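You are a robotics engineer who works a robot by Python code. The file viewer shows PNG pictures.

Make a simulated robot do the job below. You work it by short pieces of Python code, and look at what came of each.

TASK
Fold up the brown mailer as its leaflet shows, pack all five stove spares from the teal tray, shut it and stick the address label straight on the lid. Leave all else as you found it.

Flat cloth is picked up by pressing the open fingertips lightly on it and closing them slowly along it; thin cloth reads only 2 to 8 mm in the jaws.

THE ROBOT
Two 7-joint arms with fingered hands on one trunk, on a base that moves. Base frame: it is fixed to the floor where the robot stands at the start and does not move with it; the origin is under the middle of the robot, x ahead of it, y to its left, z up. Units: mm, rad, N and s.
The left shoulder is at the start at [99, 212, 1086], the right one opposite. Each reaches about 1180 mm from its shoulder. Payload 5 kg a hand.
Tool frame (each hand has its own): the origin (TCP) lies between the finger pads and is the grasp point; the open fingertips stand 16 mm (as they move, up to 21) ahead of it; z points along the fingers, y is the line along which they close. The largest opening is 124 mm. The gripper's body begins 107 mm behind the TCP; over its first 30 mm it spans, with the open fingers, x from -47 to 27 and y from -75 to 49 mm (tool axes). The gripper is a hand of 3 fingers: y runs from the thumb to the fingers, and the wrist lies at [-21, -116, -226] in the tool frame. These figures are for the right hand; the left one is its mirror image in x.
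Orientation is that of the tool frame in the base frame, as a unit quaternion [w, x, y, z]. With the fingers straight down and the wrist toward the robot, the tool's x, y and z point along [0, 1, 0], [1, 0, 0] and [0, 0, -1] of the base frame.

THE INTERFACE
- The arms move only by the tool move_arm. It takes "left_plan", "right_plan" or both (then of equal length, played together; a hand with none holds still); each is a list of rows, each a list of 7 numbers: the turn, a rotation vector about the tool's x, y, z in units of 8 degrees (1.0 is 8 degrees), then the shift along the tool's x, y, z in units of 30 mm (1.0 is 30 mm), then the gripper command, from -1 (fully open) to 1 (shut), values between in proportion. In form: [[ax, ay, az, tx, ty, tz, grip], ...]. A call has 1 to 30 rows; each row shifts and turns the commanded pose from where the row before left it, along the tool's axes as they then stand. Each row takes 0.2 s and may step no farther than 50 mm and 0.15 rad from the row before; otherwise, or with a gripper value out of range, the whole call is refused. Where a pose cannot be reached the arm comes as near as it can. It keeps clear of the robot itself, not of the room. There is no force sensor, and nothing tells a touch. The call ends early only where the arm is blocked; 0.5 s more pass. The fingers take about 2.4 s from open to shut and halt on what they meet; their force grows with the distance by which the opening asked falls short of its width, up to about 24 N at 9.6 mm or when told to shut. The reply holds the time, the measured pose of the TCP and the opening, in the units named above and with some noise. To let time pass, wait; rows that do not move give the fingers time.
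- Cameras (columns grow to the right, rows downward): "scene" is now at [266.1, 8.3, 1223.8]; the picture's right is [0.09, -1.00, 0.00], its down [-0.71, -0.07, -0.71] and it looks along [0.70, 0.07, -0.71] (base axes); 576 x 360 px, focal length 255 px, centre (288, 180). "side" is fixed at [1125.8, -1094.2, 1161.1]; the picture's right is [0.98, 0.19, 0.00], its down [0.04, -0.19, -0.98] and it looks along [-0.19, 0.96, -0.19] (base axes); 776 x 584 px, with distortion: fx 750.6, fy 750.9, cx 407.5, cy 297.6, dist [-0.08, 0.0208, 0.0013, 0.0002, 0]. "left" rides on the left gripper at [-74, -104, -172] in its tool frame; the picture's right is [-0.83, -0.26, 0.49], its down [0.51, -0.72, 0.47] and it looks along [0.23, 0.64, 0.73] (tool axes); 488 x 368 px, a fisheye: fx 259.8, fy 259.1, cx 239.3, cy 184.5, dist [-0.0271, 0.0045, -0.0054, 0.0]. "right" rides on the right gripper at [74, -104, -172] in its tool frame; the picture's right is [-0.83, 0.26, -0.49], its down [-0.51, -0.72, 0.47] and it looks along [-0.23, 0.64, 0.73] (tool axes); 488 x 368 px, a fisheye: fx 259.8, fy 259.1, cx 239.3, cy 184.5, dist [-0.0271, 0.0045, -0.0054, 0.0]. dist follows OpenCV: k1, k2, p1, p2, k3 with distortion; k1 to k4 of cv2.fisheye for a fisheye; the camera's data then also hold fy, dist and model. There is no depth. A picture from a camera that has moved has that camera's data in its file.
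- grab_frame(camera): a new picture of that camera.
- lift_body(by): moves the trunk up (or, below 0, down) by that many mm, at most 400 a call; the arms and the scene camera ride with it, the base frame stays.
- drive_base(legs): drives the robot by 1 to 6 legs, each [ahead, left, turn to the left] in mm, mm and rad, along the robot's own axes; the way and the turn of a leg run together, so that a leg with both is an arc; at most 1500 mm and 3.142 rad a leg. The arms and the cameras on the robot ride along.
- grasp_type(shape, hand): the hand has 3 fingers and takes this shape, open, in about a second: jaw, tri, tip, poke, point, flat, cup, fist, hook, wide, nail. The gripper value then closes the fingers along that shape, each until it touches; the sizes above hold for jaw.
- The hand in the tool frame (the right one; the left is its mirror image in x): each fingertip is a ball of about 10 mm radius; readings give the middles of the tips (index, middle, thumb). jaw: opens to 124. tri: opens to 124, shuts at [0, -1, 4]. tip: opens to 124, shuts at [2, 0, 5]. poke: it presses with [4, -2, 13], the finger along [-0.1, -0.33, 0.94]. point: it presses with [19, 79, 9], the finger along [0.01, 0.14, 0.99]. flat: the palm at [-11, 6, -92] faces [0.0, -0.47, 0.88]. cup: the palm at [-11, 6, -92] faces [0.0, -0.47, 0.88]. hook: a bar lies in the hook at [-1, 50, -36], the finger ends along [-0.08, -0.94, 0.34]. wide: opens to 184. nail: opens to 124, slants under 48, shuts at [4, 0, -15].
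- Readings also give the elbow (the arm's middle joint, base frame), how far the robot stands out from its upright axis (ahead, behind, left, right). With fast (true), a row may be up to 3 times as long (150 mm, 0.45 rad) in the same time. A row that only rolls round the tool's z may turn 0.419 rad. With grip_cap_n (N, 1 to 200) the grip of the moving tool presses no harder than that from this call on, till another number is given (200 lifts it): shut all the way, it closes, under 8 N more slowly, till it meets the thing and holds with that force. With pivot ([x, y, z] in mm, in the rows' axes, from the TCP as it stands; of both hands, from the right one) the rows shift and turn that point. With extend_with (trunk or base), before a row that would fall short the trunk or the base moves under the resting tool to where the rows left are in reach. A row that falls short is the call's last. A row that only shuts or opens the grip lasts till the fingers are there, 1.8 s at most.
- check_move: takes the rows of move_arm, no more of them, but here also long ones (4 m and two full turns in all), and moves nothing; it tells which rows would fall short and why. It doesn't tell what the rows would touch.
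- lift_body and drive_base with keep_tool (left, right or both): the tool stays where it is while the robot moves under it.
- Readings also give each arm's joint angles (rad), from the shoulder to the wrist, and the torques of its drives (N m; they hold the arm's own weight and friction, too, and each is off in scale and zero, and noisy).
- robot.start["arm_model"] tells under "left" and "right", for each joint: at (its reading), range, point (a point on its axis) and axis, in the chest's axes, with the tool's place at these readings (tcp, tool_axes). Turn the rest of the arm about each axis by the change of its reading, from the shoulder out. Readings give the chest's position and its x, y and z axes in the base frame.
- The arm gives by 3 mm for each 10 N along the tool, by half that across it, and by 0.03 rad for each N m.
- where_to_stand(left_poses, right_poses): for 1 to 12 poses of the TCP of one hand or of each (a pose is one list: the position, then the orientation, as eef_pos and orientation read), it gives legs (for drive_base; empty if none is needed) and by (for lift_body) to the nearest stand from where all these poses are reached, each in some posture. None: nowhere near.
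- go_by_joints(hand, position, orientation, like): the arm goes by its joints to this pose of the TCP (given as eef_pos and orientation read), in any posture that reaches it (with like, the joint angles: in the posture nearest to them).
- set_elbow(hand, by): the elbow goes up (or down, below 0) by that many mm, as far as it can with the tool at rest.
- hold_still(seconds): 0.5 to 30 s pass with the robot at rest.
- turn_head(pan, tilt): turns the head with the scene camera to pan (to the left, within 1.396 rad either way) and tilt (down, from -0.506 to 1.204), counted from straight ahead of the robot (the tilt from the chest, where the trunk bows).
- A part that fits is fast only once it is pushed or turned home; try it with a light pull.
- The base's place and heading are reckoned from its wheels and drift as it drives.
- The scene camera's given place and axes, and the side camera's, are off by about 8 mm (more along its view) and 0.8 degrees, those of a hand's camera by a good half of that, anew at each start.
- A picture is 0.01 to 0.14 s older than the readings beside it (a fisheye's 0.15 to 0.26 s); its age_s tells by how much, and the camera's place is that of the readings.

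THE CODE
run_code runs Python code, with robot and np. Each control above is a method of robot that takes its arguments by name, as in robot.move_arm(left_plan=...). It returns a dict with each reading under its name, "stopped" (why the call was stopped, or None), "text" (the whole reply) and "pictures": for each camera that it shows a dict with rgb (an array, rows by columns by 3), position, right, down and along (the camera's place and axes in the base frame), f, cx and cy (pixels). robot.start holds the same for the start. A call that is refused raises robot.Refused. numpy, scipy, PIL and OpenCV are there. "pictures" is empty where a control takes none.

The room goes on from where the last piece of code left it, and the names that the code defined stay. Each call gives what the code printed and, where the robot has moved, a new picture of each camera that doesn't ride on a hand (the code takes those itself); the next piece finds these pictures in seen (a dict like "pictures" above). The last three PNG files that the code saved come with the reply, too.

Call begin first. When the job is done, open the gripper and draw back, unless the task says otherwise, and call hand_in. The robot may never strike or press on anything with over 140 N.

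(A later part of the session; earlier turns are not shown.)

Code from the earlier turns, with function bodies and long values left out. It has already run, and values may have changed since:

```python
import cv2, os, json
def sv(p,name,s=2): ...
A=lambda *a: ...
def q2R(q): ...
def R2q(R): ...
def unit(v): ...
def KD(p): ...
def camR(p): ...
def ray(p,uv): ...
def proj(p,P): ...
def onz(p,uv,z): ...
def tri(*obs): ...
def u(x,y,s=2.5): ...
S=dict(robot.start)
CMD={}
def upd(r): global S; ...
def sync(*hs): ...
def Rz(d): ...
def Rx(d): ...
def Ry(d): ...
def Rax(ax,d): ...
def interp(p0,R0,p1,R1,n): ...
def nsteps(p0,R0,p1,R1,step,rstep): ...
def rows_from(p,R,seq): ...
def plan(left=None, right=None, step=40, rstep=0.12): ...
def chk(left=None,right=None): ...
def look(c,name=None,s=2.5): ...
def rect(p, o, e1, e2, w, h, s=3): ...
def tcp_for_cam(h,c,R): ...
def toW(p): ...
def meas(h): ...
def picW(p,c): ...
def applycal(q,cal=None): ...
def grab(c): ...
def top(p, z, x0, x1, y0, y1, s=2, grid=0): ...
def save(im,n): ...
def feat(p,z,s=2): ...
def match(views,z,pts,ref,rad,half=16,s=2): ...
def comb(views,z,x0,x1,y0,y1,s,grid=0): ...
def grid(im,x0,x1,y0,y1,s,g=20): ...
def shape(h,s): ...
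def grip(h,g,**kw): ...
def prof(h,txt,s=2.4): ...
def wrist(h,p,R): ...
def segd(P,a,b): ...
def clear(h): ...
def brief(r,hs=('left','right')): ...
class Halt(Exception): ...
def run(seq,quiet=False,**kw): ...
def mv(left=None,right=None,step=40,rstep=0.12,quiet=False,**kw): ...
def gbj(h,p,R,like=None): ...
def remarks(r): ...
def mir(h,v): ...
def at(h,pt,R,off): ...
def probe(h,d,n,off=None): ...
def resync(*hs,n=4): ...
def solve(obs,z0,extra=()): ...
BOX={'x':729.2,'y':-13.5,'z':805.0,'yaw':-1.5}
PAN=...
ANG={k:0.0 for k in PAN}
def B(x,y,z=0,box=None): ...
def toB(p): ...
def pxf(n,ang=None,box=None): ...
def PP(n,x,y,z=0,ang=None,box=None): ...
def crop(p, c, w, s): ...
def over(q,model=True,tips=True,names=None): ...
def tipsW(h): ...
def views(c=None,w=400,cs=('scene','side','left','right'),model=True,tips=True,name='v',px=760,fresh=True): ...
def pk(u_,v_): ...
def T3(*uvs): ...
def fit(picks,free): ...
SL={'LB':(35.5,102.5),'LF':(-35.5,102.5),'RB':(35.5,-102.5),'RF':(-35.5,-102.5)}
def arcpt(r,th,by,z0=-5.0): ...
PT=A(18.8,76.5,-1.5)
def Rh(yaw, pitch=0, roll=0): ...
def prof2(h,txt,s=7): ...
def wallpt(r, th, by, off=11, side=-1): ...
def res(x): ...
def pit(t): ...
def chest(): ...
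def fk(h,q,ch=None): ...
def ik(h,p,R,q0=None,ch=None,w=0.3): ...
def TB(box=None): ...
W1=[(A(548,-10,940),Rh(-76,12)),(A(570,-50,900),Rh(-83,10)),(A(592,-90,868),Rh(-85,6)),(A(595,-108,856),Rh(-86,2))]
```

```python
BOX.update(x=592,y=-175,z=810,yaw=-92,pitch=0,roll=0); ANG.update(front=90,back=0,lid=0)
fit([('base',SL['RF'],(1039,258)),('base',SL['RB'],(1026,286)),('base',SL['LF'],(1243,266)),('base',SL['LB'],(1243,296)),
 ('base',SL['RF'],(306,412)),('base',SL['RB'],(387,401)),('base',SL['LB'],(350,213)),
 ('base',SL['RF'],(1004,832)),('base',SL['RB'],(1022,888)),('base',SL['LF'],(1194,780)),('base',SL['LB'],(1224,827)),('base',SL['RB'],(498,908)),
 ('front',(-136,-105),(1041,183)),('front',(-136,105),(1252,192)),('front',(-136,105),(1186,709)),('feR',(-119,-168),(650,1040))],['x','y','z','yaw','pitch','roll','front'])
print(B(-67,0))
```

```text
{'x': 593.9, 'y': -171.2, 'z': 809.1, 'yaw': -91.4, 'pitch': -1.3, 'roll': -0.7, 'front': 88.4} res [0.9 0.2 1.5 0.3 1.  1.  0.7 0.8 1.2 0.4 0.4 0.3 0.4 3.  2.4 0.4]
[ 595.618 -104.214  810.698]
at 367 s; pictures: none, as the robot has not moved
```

```python
mv(left=[(CMD['left'][0]+A(1,-6,-6.5),None)],step=4)
BOX.update(x=595,y=-177.2,z=805,pitch=0,roll=0)
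Rl=Rh(58,75)
W1=[(at('right',(600,-560,950),Rh(50,35),PT),Rh(50,35)),(at('right',(590,-560,840),Rh(55,60),PT),Rh(55,60)),(at('right',(580,-545,770),Rl,PT),Rl),(at('right',(595,-305,780),Rl,PT),Rl)]
q=None
for p,R in W1:
    q,e,el=ik('right',p,R,q); print(q.round(2),round(e,1),el.round(0),wrist('right',p,R).round(0))
chk(right=W1)
```

```text
left [ 597.6 -112.5  850. ] err [1.6 1.5 0.5] [0.1 0.3 0. ] w 0.0 elb [ 375.  383. 1115.] clr 194 q [ 1.29  0.78 -1.34  1.9   1.44 -0.9  -0.55]
[ 2.39  1.7  -2.57  1.82  2.86 -0.57 -1.81] 31.4 [  50. -830. 1272.] [ 446. -805. 1023.]
[ 2.24  1.6  -2.57  1.83  2.86 -0.47 -1.91] 168.8 [  86. -831. 1291.] [ 456. -821.  786.]
[ 0.54  0.55 -0.06  0.6   2.61 -1.77 -2.18] 0.0 [ 191. -601.  925.] [ 472. -792.  642.]
[ 0.32  0.36 -0.1   1.15  2.53 -1.32 -2.18] 0.0 [ 103. -515.  868.] [ 487. -552.  652.]
every row is in reach
right fingertips at the last pose, as now bent (base frame): [[906.0, -362.0, 780.0], [907.0, -458.0, 714.0], [888.0, -401.0, 749.0]]
at 368 s; pictures: scene, side
```

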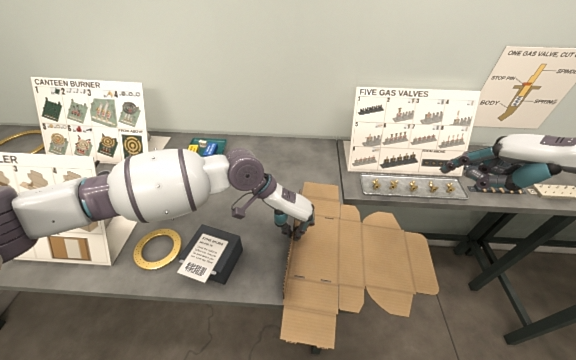

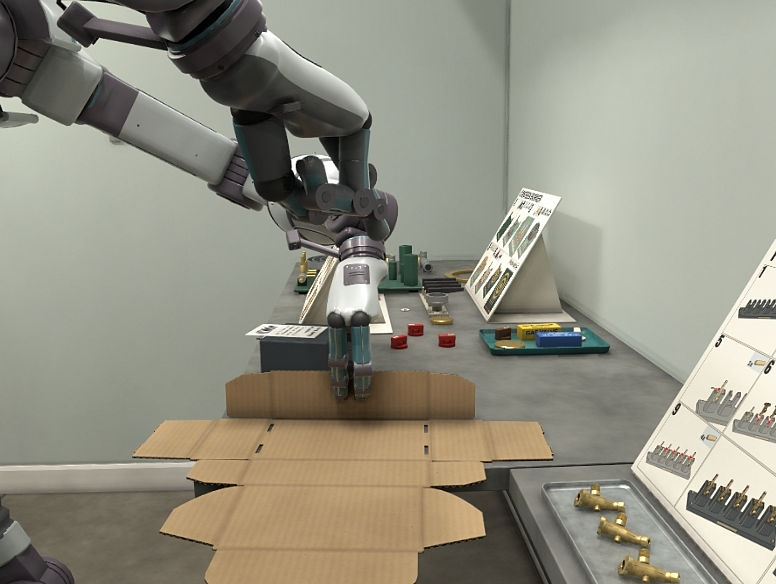

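```python
for w in W1[:3]: mv(right=w)
views(A(580,-450,780),w=700,cs=('scene','side','left','right'))
```

```text
right [ 575.6 -617.9  904.5] err [ 0.9  1.5 -0.4] [ 0.1 -0.1  0.1] w 0.2 elb [  25. -686.  975.] clr 392 q [ 0.1   0.73  0.44  1.71  1.92 -1.18 -1.24]
right [ 585.  -600.1  770.8] err [ 0.8  0.9 -2.2] [-0.1  0.2 -0. ] w 0.2 elb [  95. -591.  904.] clr 366 q [ 0.3   0.49  0.39  1.17  2.18 -1.51 -1.78]
right [ 586.3 -571.1  694.8] err [ 0.1 -0.6 -0.9] [0.1 0.1 0.1] w 0.2 elb [ 205. -565.  908.] clr 376 q [ 0.56  0.43  0.34  0.59  2.22 -1.86 -2.08]
at 376 s; pictures: scene, side, v.png
```

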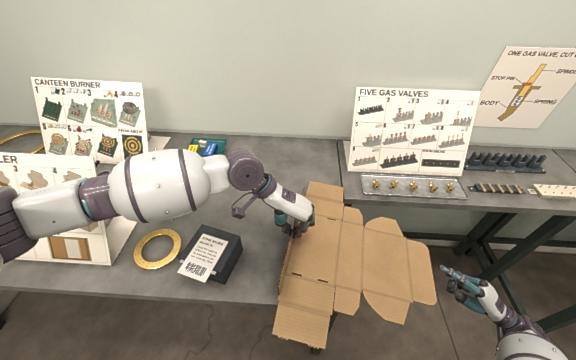

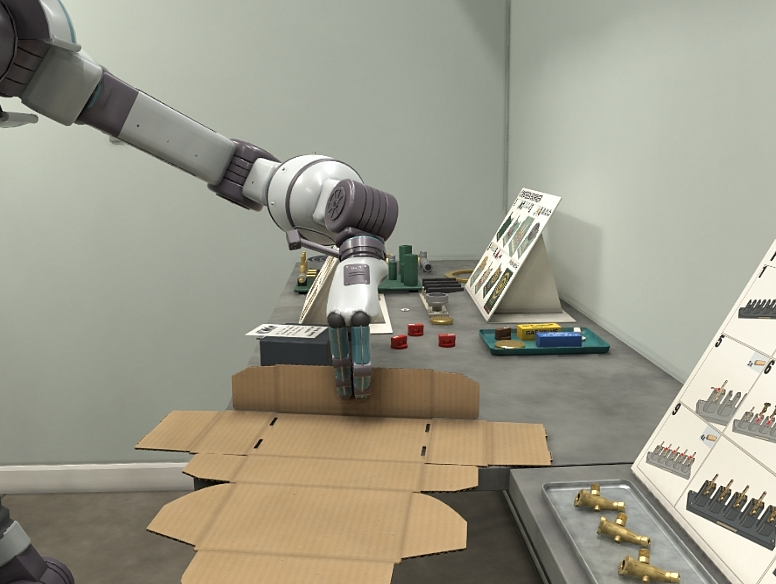

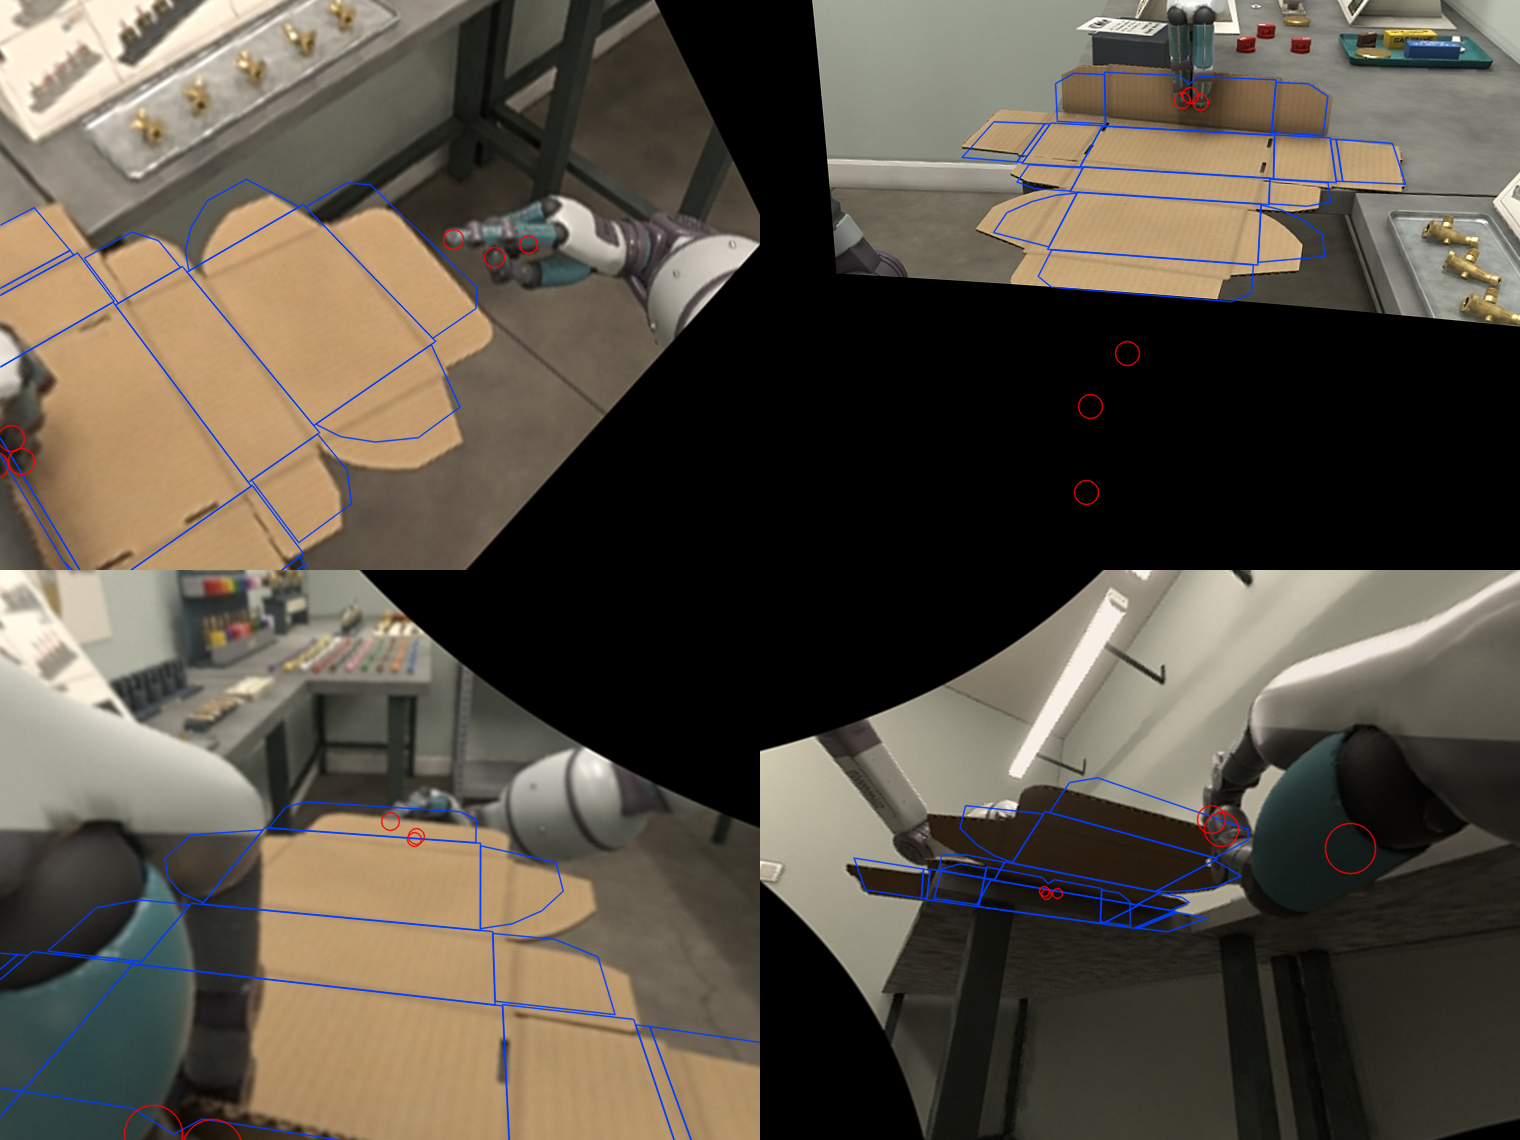

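```python
mv(right=[(at('right',(590,-400,765),Rl,PT),Rl),(at('right',(585,-305,772),Rl,PT),Rl)],step=25)
print(S['left_fingertips'],meas('left')[0])
views(A(590,-220,820),w=520,cs=('scene','side','left','right'),model=False)
```

```text
right [ 591.6 -329.5  696.5] err [ 0.4  1.  -1.2] [0.  0.3 0.1] w 0.2 elb [ 104. -429.  846.] clr 360 q [ 0.32  0.15  0.23  1.15  2.18 -1.49 -2.03]
[[-7.2, 3.6, 4.8], [15.1, 7.7, 5.3], [3.1, -12.4, 3.1]] [ 597.552 -112.358  850.   ]
at 378 s; pictures: scene, side, v.png
```

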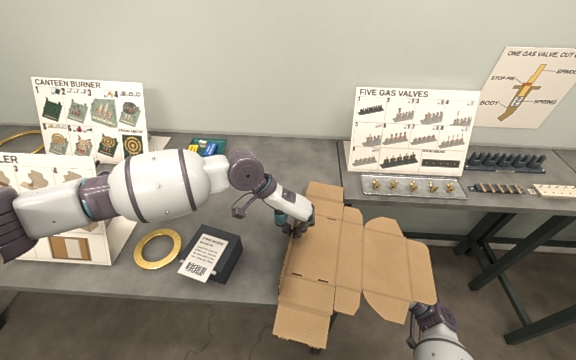

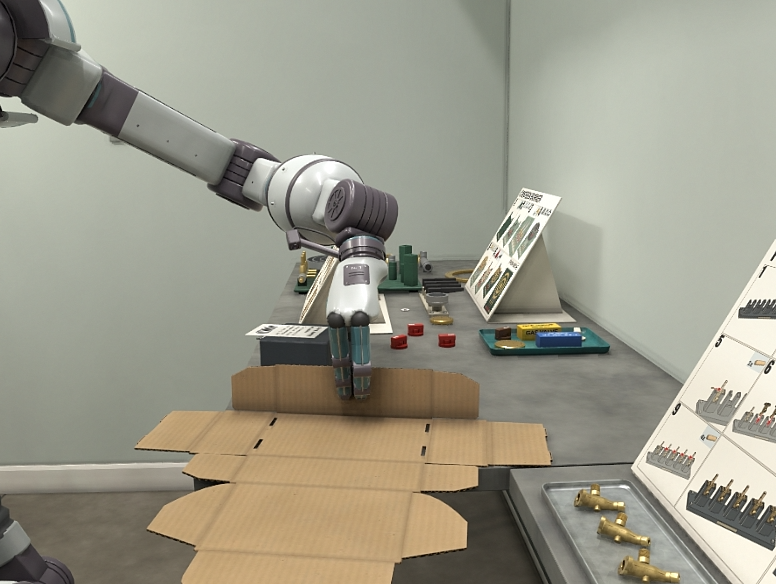

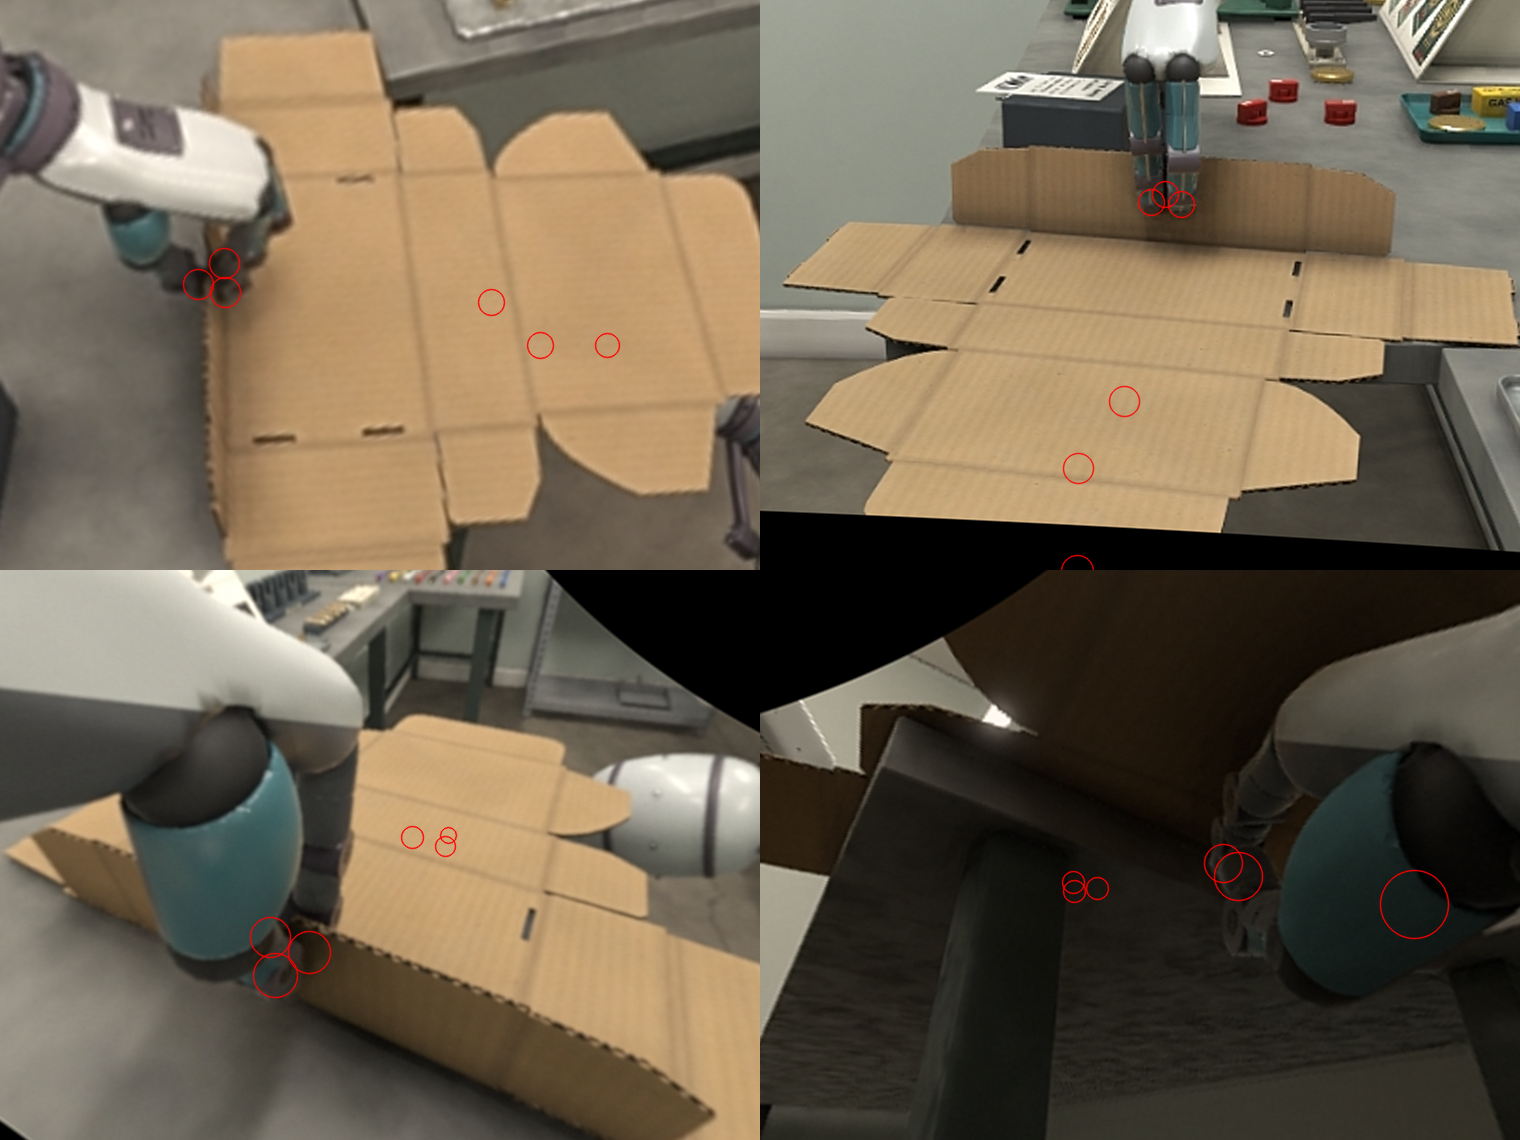

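```python
fit([('base',SL['RF'],(1024,247)),('base',SL['RB'],(997,285)),('base',SL['LF'],(1297,268)),('base',SL['LB'],(1288,308)),
 ('base',SL['RF'],(275,439)),('base',SL['RB'],(383,431)),('base',SL['LB'],(355,179)),('base',SL['RB'],(529,924)),
 ('front',(-136,-105),(1030,147)),('front',(-136,105),(1312,165)),('feR',(-119,-168),(714,1113)),
 ('lid',(263,-97),(888,459)),('lid',(263,97),(1242,497)),('lid',(263,97),(663,172)),('lid',(263,-97),(718,399))],['x','y','z','yaw','pitch','roll','front','back'])
print(B(-67,0),B(67,0),PP('tuck',328,0))
```

```text
{'x': 593.7, 'y': -177.6, 'z': 809.5, 'yaw': -96.5, 'pitch': -1.6, 'roll': -0.4, 'front': 87.3, 'back': -2.2} res [1.1 0.6 0.9 0.6 0.8 1.1 1.9 1.  1.1 1.7 0.7 1.3 2.7 4.9 3.3]
[ 601.335 -111.072  811.38 ] [ 586.118 -244.15   807.569] [ 556.455 -502.874  790.154]
at 378 s; pictures: none, as the robot has not moved
```

```python
BOX.update(z=805,pitch=0,roll=0); ANG.update(back=0)
Rl=Rh(58,80)
mv(right=[(at('right',B(124,0,-22),Rl,PT),Rl),(at('right',B(124,0,-12),Rl,PT),Rl)],step=8)
grip('left',0.3)
mv(left=(CMD['left'][0]+A(0,0,110),None),step=20)
shape('left','point')
RL=Rh(-24,8)
mv(left=[(at('left',B(10,0,130),RL,PT),RL),(at('left',B(10,0,30),RL,PT),RL)],step=25)
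views(A(590,-220,820),w=520,cs=('scene','side','left','right'))
```

```text
right [ 589.8 -319.4  716.5] err [ 0.5  1.4 -0.9] [-0.2  0.6  0.1] w 0.2 elb [ 105. -415.  845.] clr 357 q [ 0.32  0.12  0.25  1.16  2.22 -1.53 -2.03]
left [ 596.5 -112.2  959.3] err [ 0.5  1.8 -0.2] [0.  0.2 0. ] w 41.7 elb [ 387.  395. 1158.] clr 211 q [ 1.4   0.82 -1.26  2.    1.52 -1.02 -0.45]
left [ 531.5 -139.   823.8] err [0.3 0.6 0.9] [ 0.1  0.2 -0.1] w 118.9 elb [ 294.  370. 1012.] clr 247 q [ 0.94  0.74 -1.29  2.26  0.13 -1.22  1.04]
at 388 s; pictures: scene, side, v.png
```

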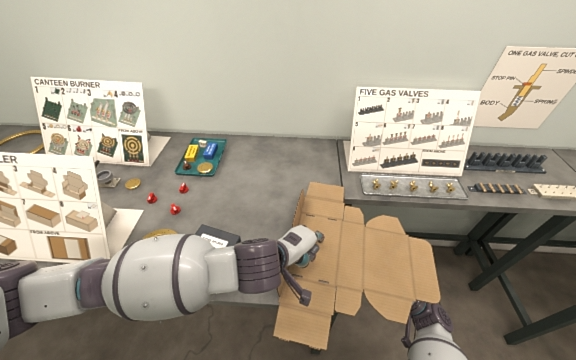

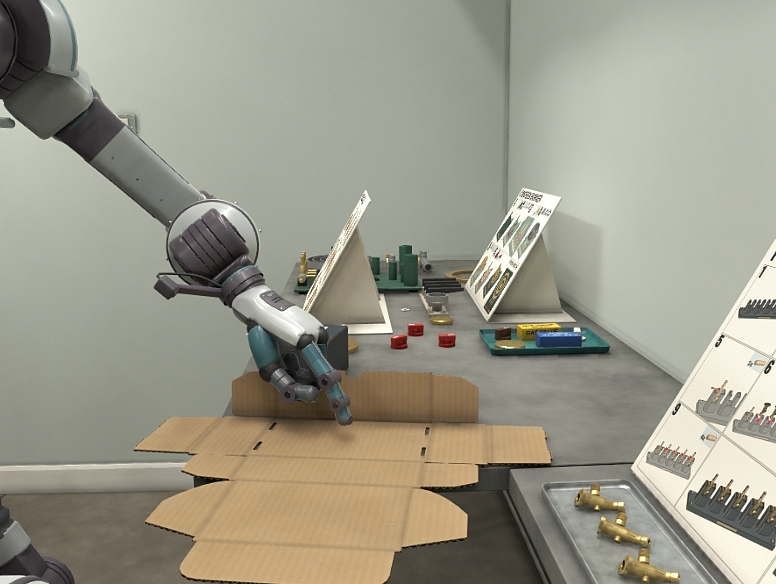

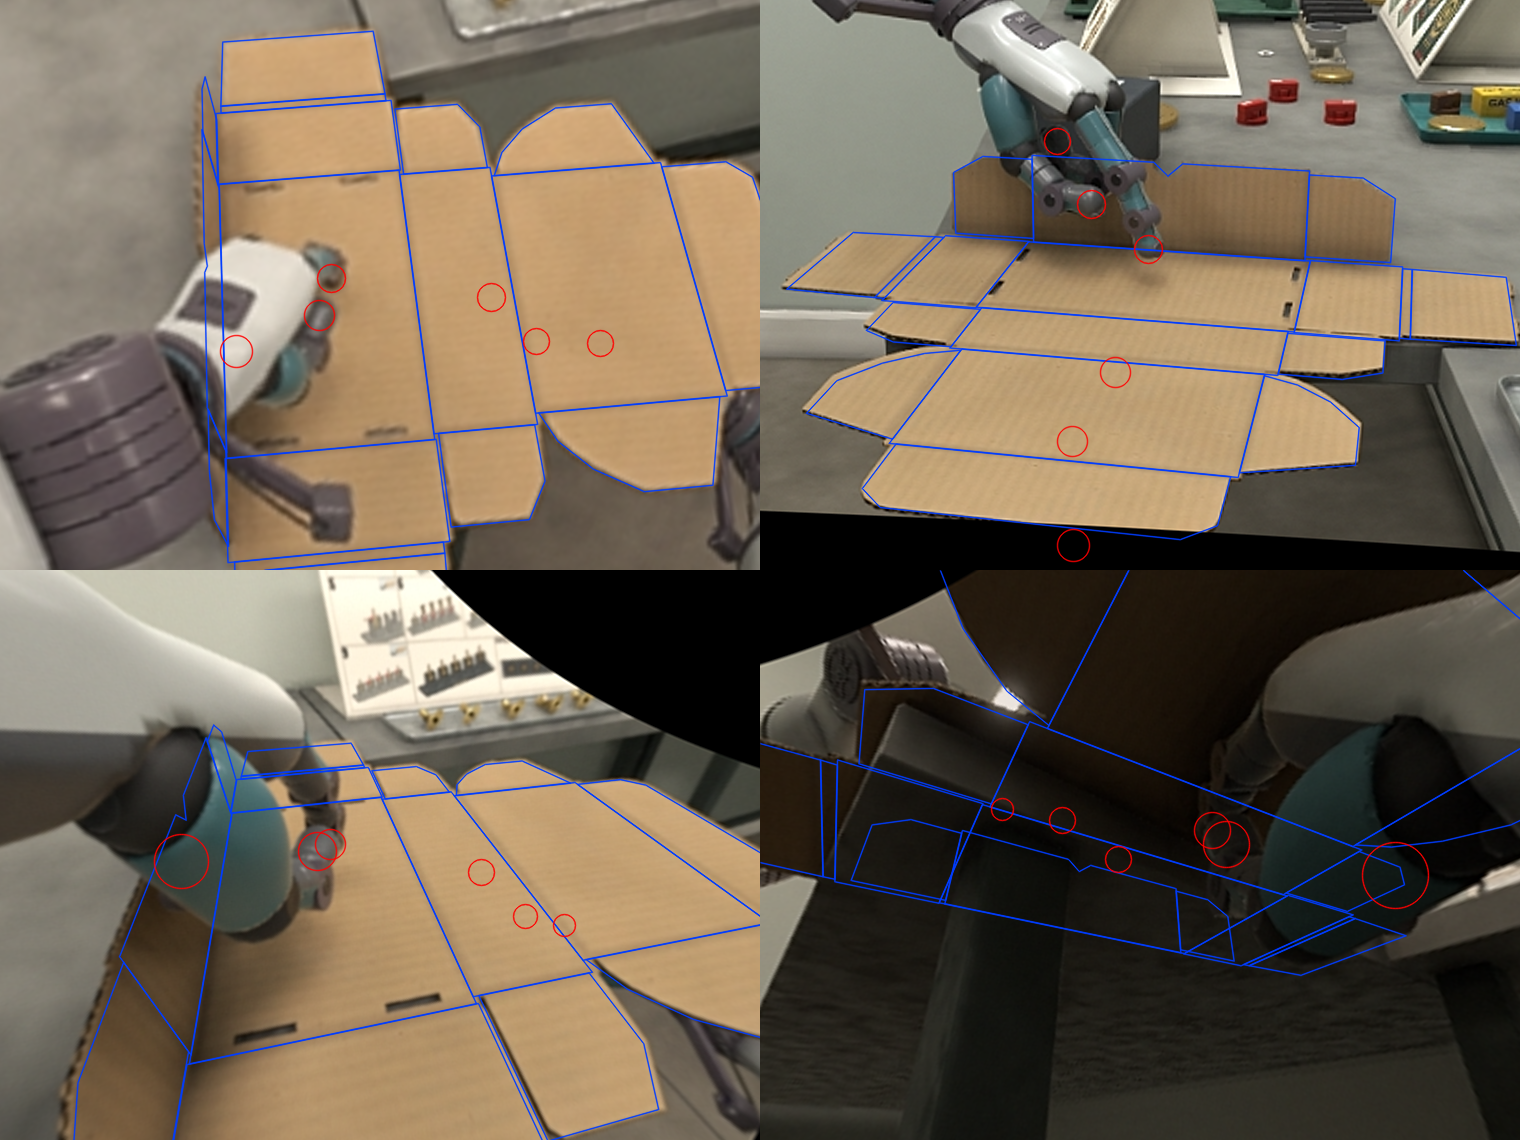

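```python
mv(left=[(at('left',B(10,0,8),RL,PT),RL),(at('left',B(10,0,-2),RL,PT),RL)],step=5)
def bpose(t,r=57,by=0,off=9):
    R=Rh(np.interp(t,[0,100,140],[58,72,78]),np.interp(t,[0,100,140],[80,20,8]))
    return (at('right',wallpt(r,t,by,off,side=1),R,PT),R)
chk(right=[bpose(t) for t in range(0,141,20)])
mv(right=[bpose(t) for t in range(0,51,5)],step=8,rstep=0.06)
ANG['back']=50
views(A(590,-240,880),w=520)
```

```text
left [ 530.5 -138.8  796.4] err [-0.8  0.9  5.5] [-0.7 -1.  -0.3] w 0.2 elb [ 279.  368. 1006.] clr 255 q [ 0.89  0.74 -1.3   2.22  0.06 -1.15  1.05]
every row is in reach
right fingertips at the last pose, as now bent (base frame): [[881.0, -267.0, 846.0], [915.0, -362.0, 903.0], [877.0, -312.0, 873.0]]
right [ 575.8 -339.1  780.4] err [-2.1 -0.2 -2.9] [-0.4  0.1 -0.1] w 119.1 elb [  50. -554.  881.] clr 363 q [ 0.2   0.43  0.05  1.66  1.95 -1.14 -1.57]
at 392 s; pictures: scene, side, v.png
```

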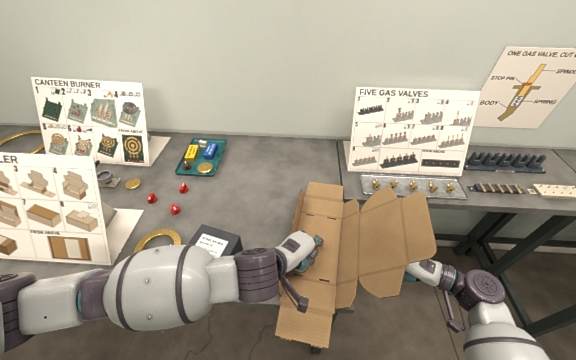

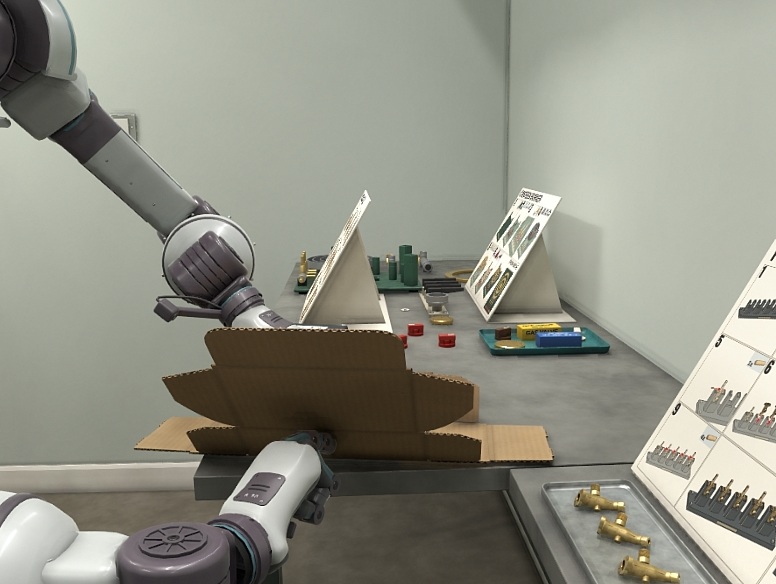

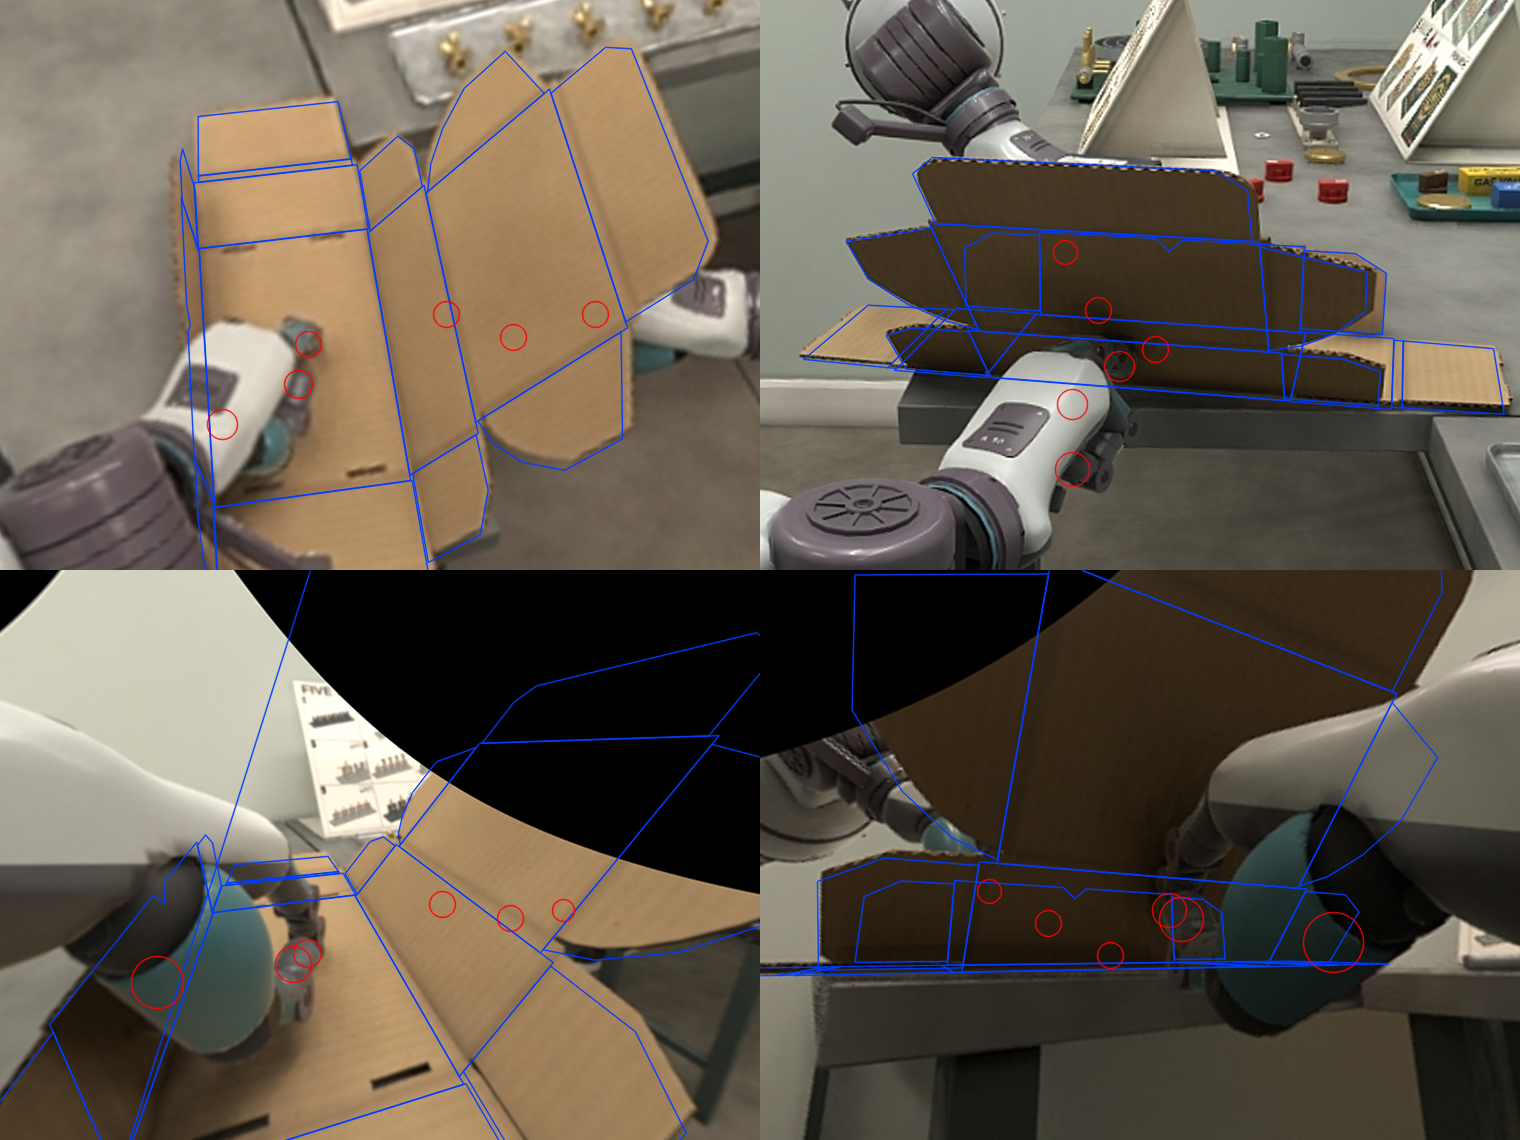

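```python
def chain(pts_,n=3):
    out=[]
    for a,b in zip(pts_[:-1],pts_[1:]):
        for t in np.linspace(0,1,n+1): out.append(A(a)*(1-t)+A(b)*t)
    return out
def handmodel(sh,w=0):
    M={'palm':chain([(14,33,-108,17),(8,-20,-135,20),(-2,-70,-165,24)],4)+chain([(-16,33,-108,17),(-16,-20,-135,20),(-18,-70,-165,24)],4),
       'wrist':[A(-15,-92,-188,36),A(-21,-116,-226,52)],'cam':chain([(74,-104,-172,19),(60,-104,-180,10),(20,-100,-190,9)])}
    if sh=='point':
        M['index']=chain([(17,36,-100,12),(18,66,-57,12),(19,74,-28,11),(19,76.5,-3,9.5)])
        M['middle']=chain([(-14,33,-100,12),(-14,23,-36,13),(-14,-14,-48,12),(-14,-10,-71,10)])
        M['thumb']=chain([(12,-35,-115,20),(18,-42,-68,17),(22,5,-35,13),(23,35,-36,11)])
    elif sh=='poke':
        M['index']=chain([(14,33,-100,12),(9,38,-37,13),(6,6,-20,11),(4,1,1,9.5)])
        M['middle']=chain([(-14,33,-100,12),(-14,37,-35,13),(-13,-1,-37,12),(-13,-5,-58,10)])
        M['thumb']=chain([(10,-42,-115,20),(10,-55,-68,16),(8,-25,-37,13),(8,-4,-52,11)])
    elif sh=='nail':   # grip 0.12
        M['index']=chain([(14,35,-100,12),(8,62,-52,13),(4,54,-22,11),(2,38,-10,9.5)])
        M['middle']=chain([(-14,33,-100,12),(-14,27,-35,13),(-13,-11,-36,12),(-13,-6,-59,10)])
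        M['thumb']=chain([(8,-40,-115,20),(4,-60,-68,16),(3,-66,-24,12),(2,-39,-12,11)])
    else:              # jaw, opening w
        y=w/2+9; k=lambda a,b,c: float(np.interp(w,[0,32,124],[a,b,c]))
        for nm,x in (('index',10),('middle',-15)):
            M[nm]=chain([(x*1.2,35,-100,12),(x,k(38,56,70),k(-35,-38,-55),13),(x,k(17,40,72),k(-3,-3,-22),11),(x,y,3,9.5)])
        M['thumb']=chain([(8,-40,-115,20),(3,k(-50,-54,-54),-68,16),(1,k(-20,-40,-68),-24,12),(0,-y-1,1,11)])
    return {k:np.array(v) for k,v in M.items()}
def polydist(X,n,ang=None):
    o,R=pxf(n,ang); L=(X-o)@R; poly=np.array(PAN[n][3],np.float32)
    d2=np.array([max(0,-cv2.pointPolygonTest(poly,(float(a),float(b)),True)) for a,b in L[:,:2]])
    return np.hypot(d2,L[:,2])
def gaps(h,p,R,sh,w=0,ang=None,lim=12,skip=()):
    out={}
    for part,Sg in handmodel(sh,w).items():
        X=p+(Sg[:,:3]*(A(-1,1,1) if h=='left' else 1))@R.T
        for n in PAN:
            if n in skip: continue
            d=(polydist(X,n,ang)-Sg[:,3]).min()
            if d<lim: out[part+'/'+n]=int(round(d))
        on=(X[:,1]>-280)&(X[:,0]>410)
        if on.any():
            d=(X[on,2]-803-Sg[on,3]).min()
            if d<lim: out[part+'/table']=int(round(d))
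    return out
for t in (95,105,112,120):
    print(t,gaps('left',*meas('left'),'point',ang={**ANG,'back':t},lim=20),gaps('right',*bpose(t),'point',ang={**ANG,'back':t}))
```

```text
95 {'index/base': 0, 'index/table': 2, 'middle/base': 19, 'middle/front': 5, 'middle/feR': 18, 'thumb/base': 15, 'thumb/feR': 19, 'thumb/table': 17} {'index/back': 0, 'index/lid': 4}
105 {'index/base': 0, 'index/table': 2, 'middle/base': 19, 'middle/front': 5, 'middle/feR': 18, 'thumb/base': 15, 'thumb/feR': 19, 'thumb/table': 17} {'index/back': 0, 'index/lid': 4}
112 {'palm/lid': 20, 'index/base': 0, 'index/table': 2, 'middle/base': 19, 'middle/front': 5, 'middle/feR': 18, 'thumb/base': 15, 'thumb/feR': 19, 'thumb/table': 17} {'index/back': 0, 'index/lid': 4}
120 {'palm/lid': 2, 'palm/wingR': 8, 'index/base': 0, 'index/back': 19, 'index/lid': 7, 'index/table': 2, 'middle/base': 19, 'middle/front': 5, 'middle/feR': 18, 'thumb/base': 15, 'thumb/feR': 19, 'thumb/table': 17} {'index/back': 1, 'index/lid': 5}
at 392 s; pictures: none, as the robot has not moved
```

```python
mv(right=[bpose(t) for t in list(range(55,116,5))],step=8,rstep=0.06)
ANG['back']=115
views(A(590,-200,900),w=520,name='v0',cs=('scene','side'))
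mv(right=[bpose(t) for t in (105,95,85,75,68)],step=8,rstep=0.06)
ANG['back']=70
views(A(590,-220,900),w=520)
```

```text
right [ 586.5 -303.5  837.5] err [ 0.4  0.5 -1.1] [ 0.1 -0.  -0. ] w 0.2 elb [ 158. -649.  947.] clr 353 q [ 0.47  0.68 -0.29  1.93  1.41 -1.19 -0.9 ]
right [ 577.5 -334.7  805.4] err [-0.3  0.   0.4] [-0.2  0.3  0.1] w 119.0 elb [  71. -601.  909.] clr 361 q [ 0.23  0.55 -0.04  1.78  1.8  -1.08 -1.35]
at 398 s; pictures: scene, side, v0.png, v.png
```

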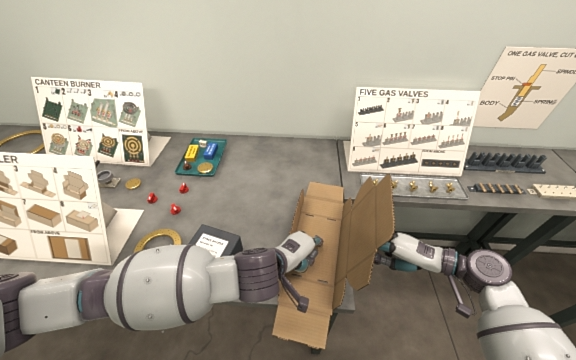

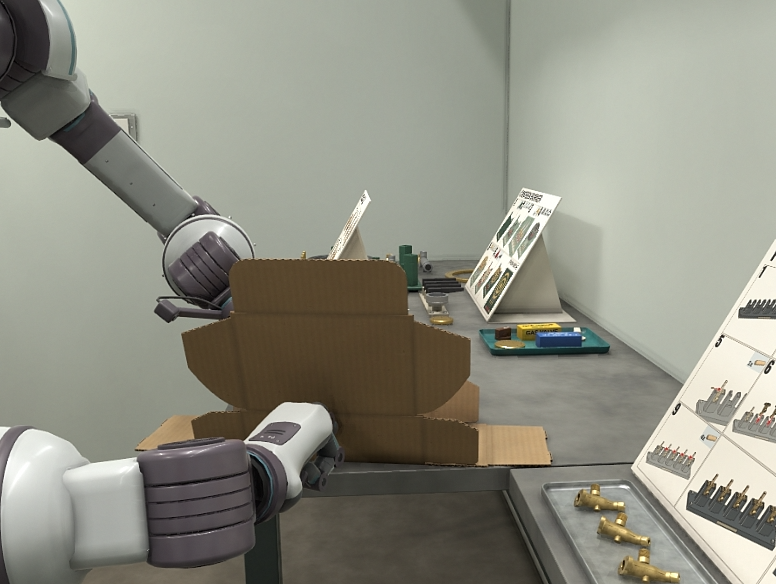

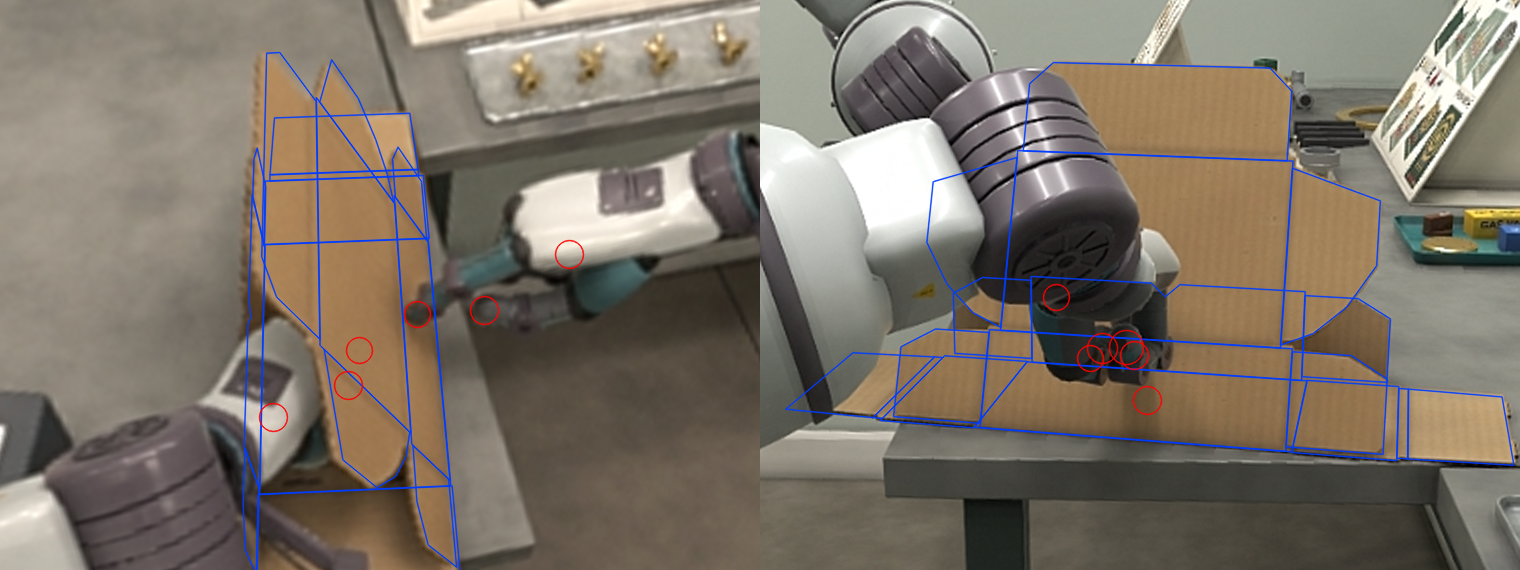

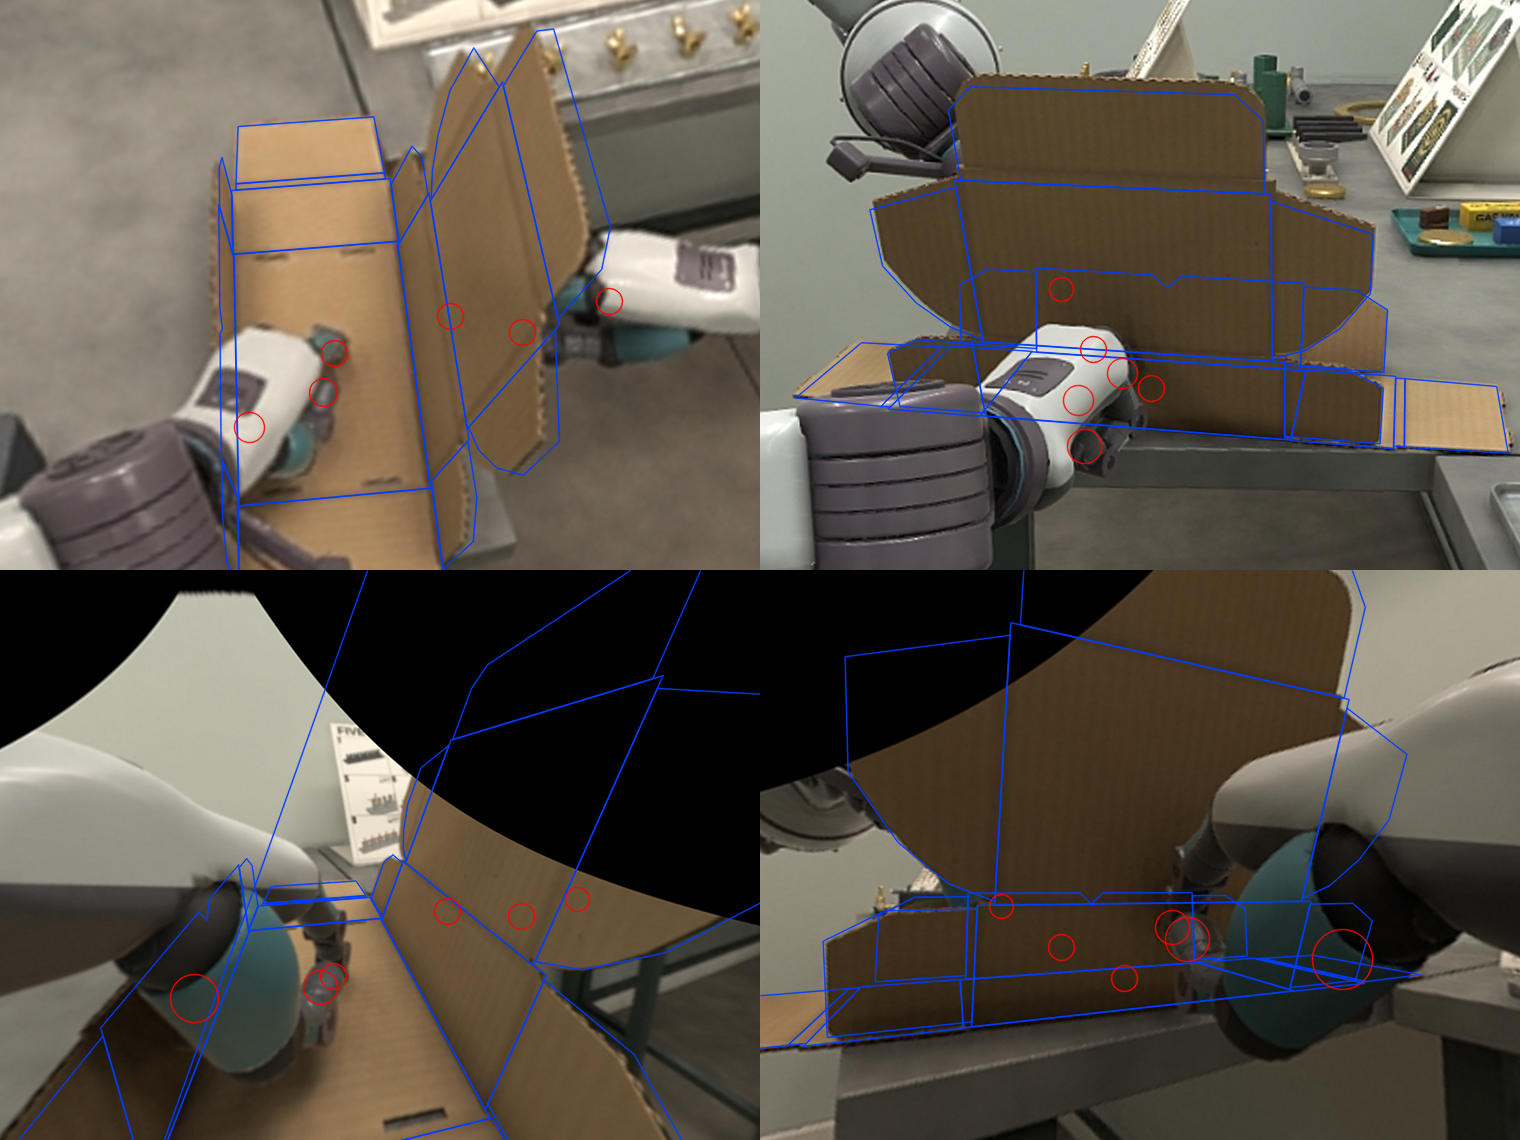

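```python
ANG.update(front=80,back=70,lid=3)
Rb=Rh(BOX['yaw'],18)
pb=lambda x,z,by=0: (at('left',B(x,by,z),Rb,PT),Rb)
for t in (70,120,133): print(t,gaps('left',*pb(-82,25),'point',ang={**ANG,'back':t},lim=20))
mv(left=[(at('left',B(10,0,30),RL,PT),RL),(at('left',B(-10,0,130),RL,PT),RL),(at('left',B(-90,0,140),Rh(-55,10),PT),Rh(-55,10)),pb(-105,110),pb(-100,28)],step=25)
mv(left=pb(-84,25),step=6)
views(A(590,-170,860),w=420)
```

```text
70 {'index/front': 1, 'index/table': 19}
120 {'index/front': 1, 'index/table': 19}
133 {'index/front': 1, 'index/table': 19}
left [631.5  -7.1 807.9] err [-0.5  1.4 -0. ] [ 0.1  0.3 -0. ] w 0.0 elb [ 326.  416. 1105.] clr 121 q [ 1.17  0.88 -1.24  1.59  2.1  -0.96 -1.43]
left [630.2 -23.5 804. ] err [ 0.   0.9 -0.9] [ 0.2  0.3 -0. ] w 0.0 elb [ 332.  412. 1102.] clr 128 q [ 1.17  0.86 -1.25  1.6   2.08 -0.95 -1.4 ]
at 404 s; pictures: scene, side, v.png
```

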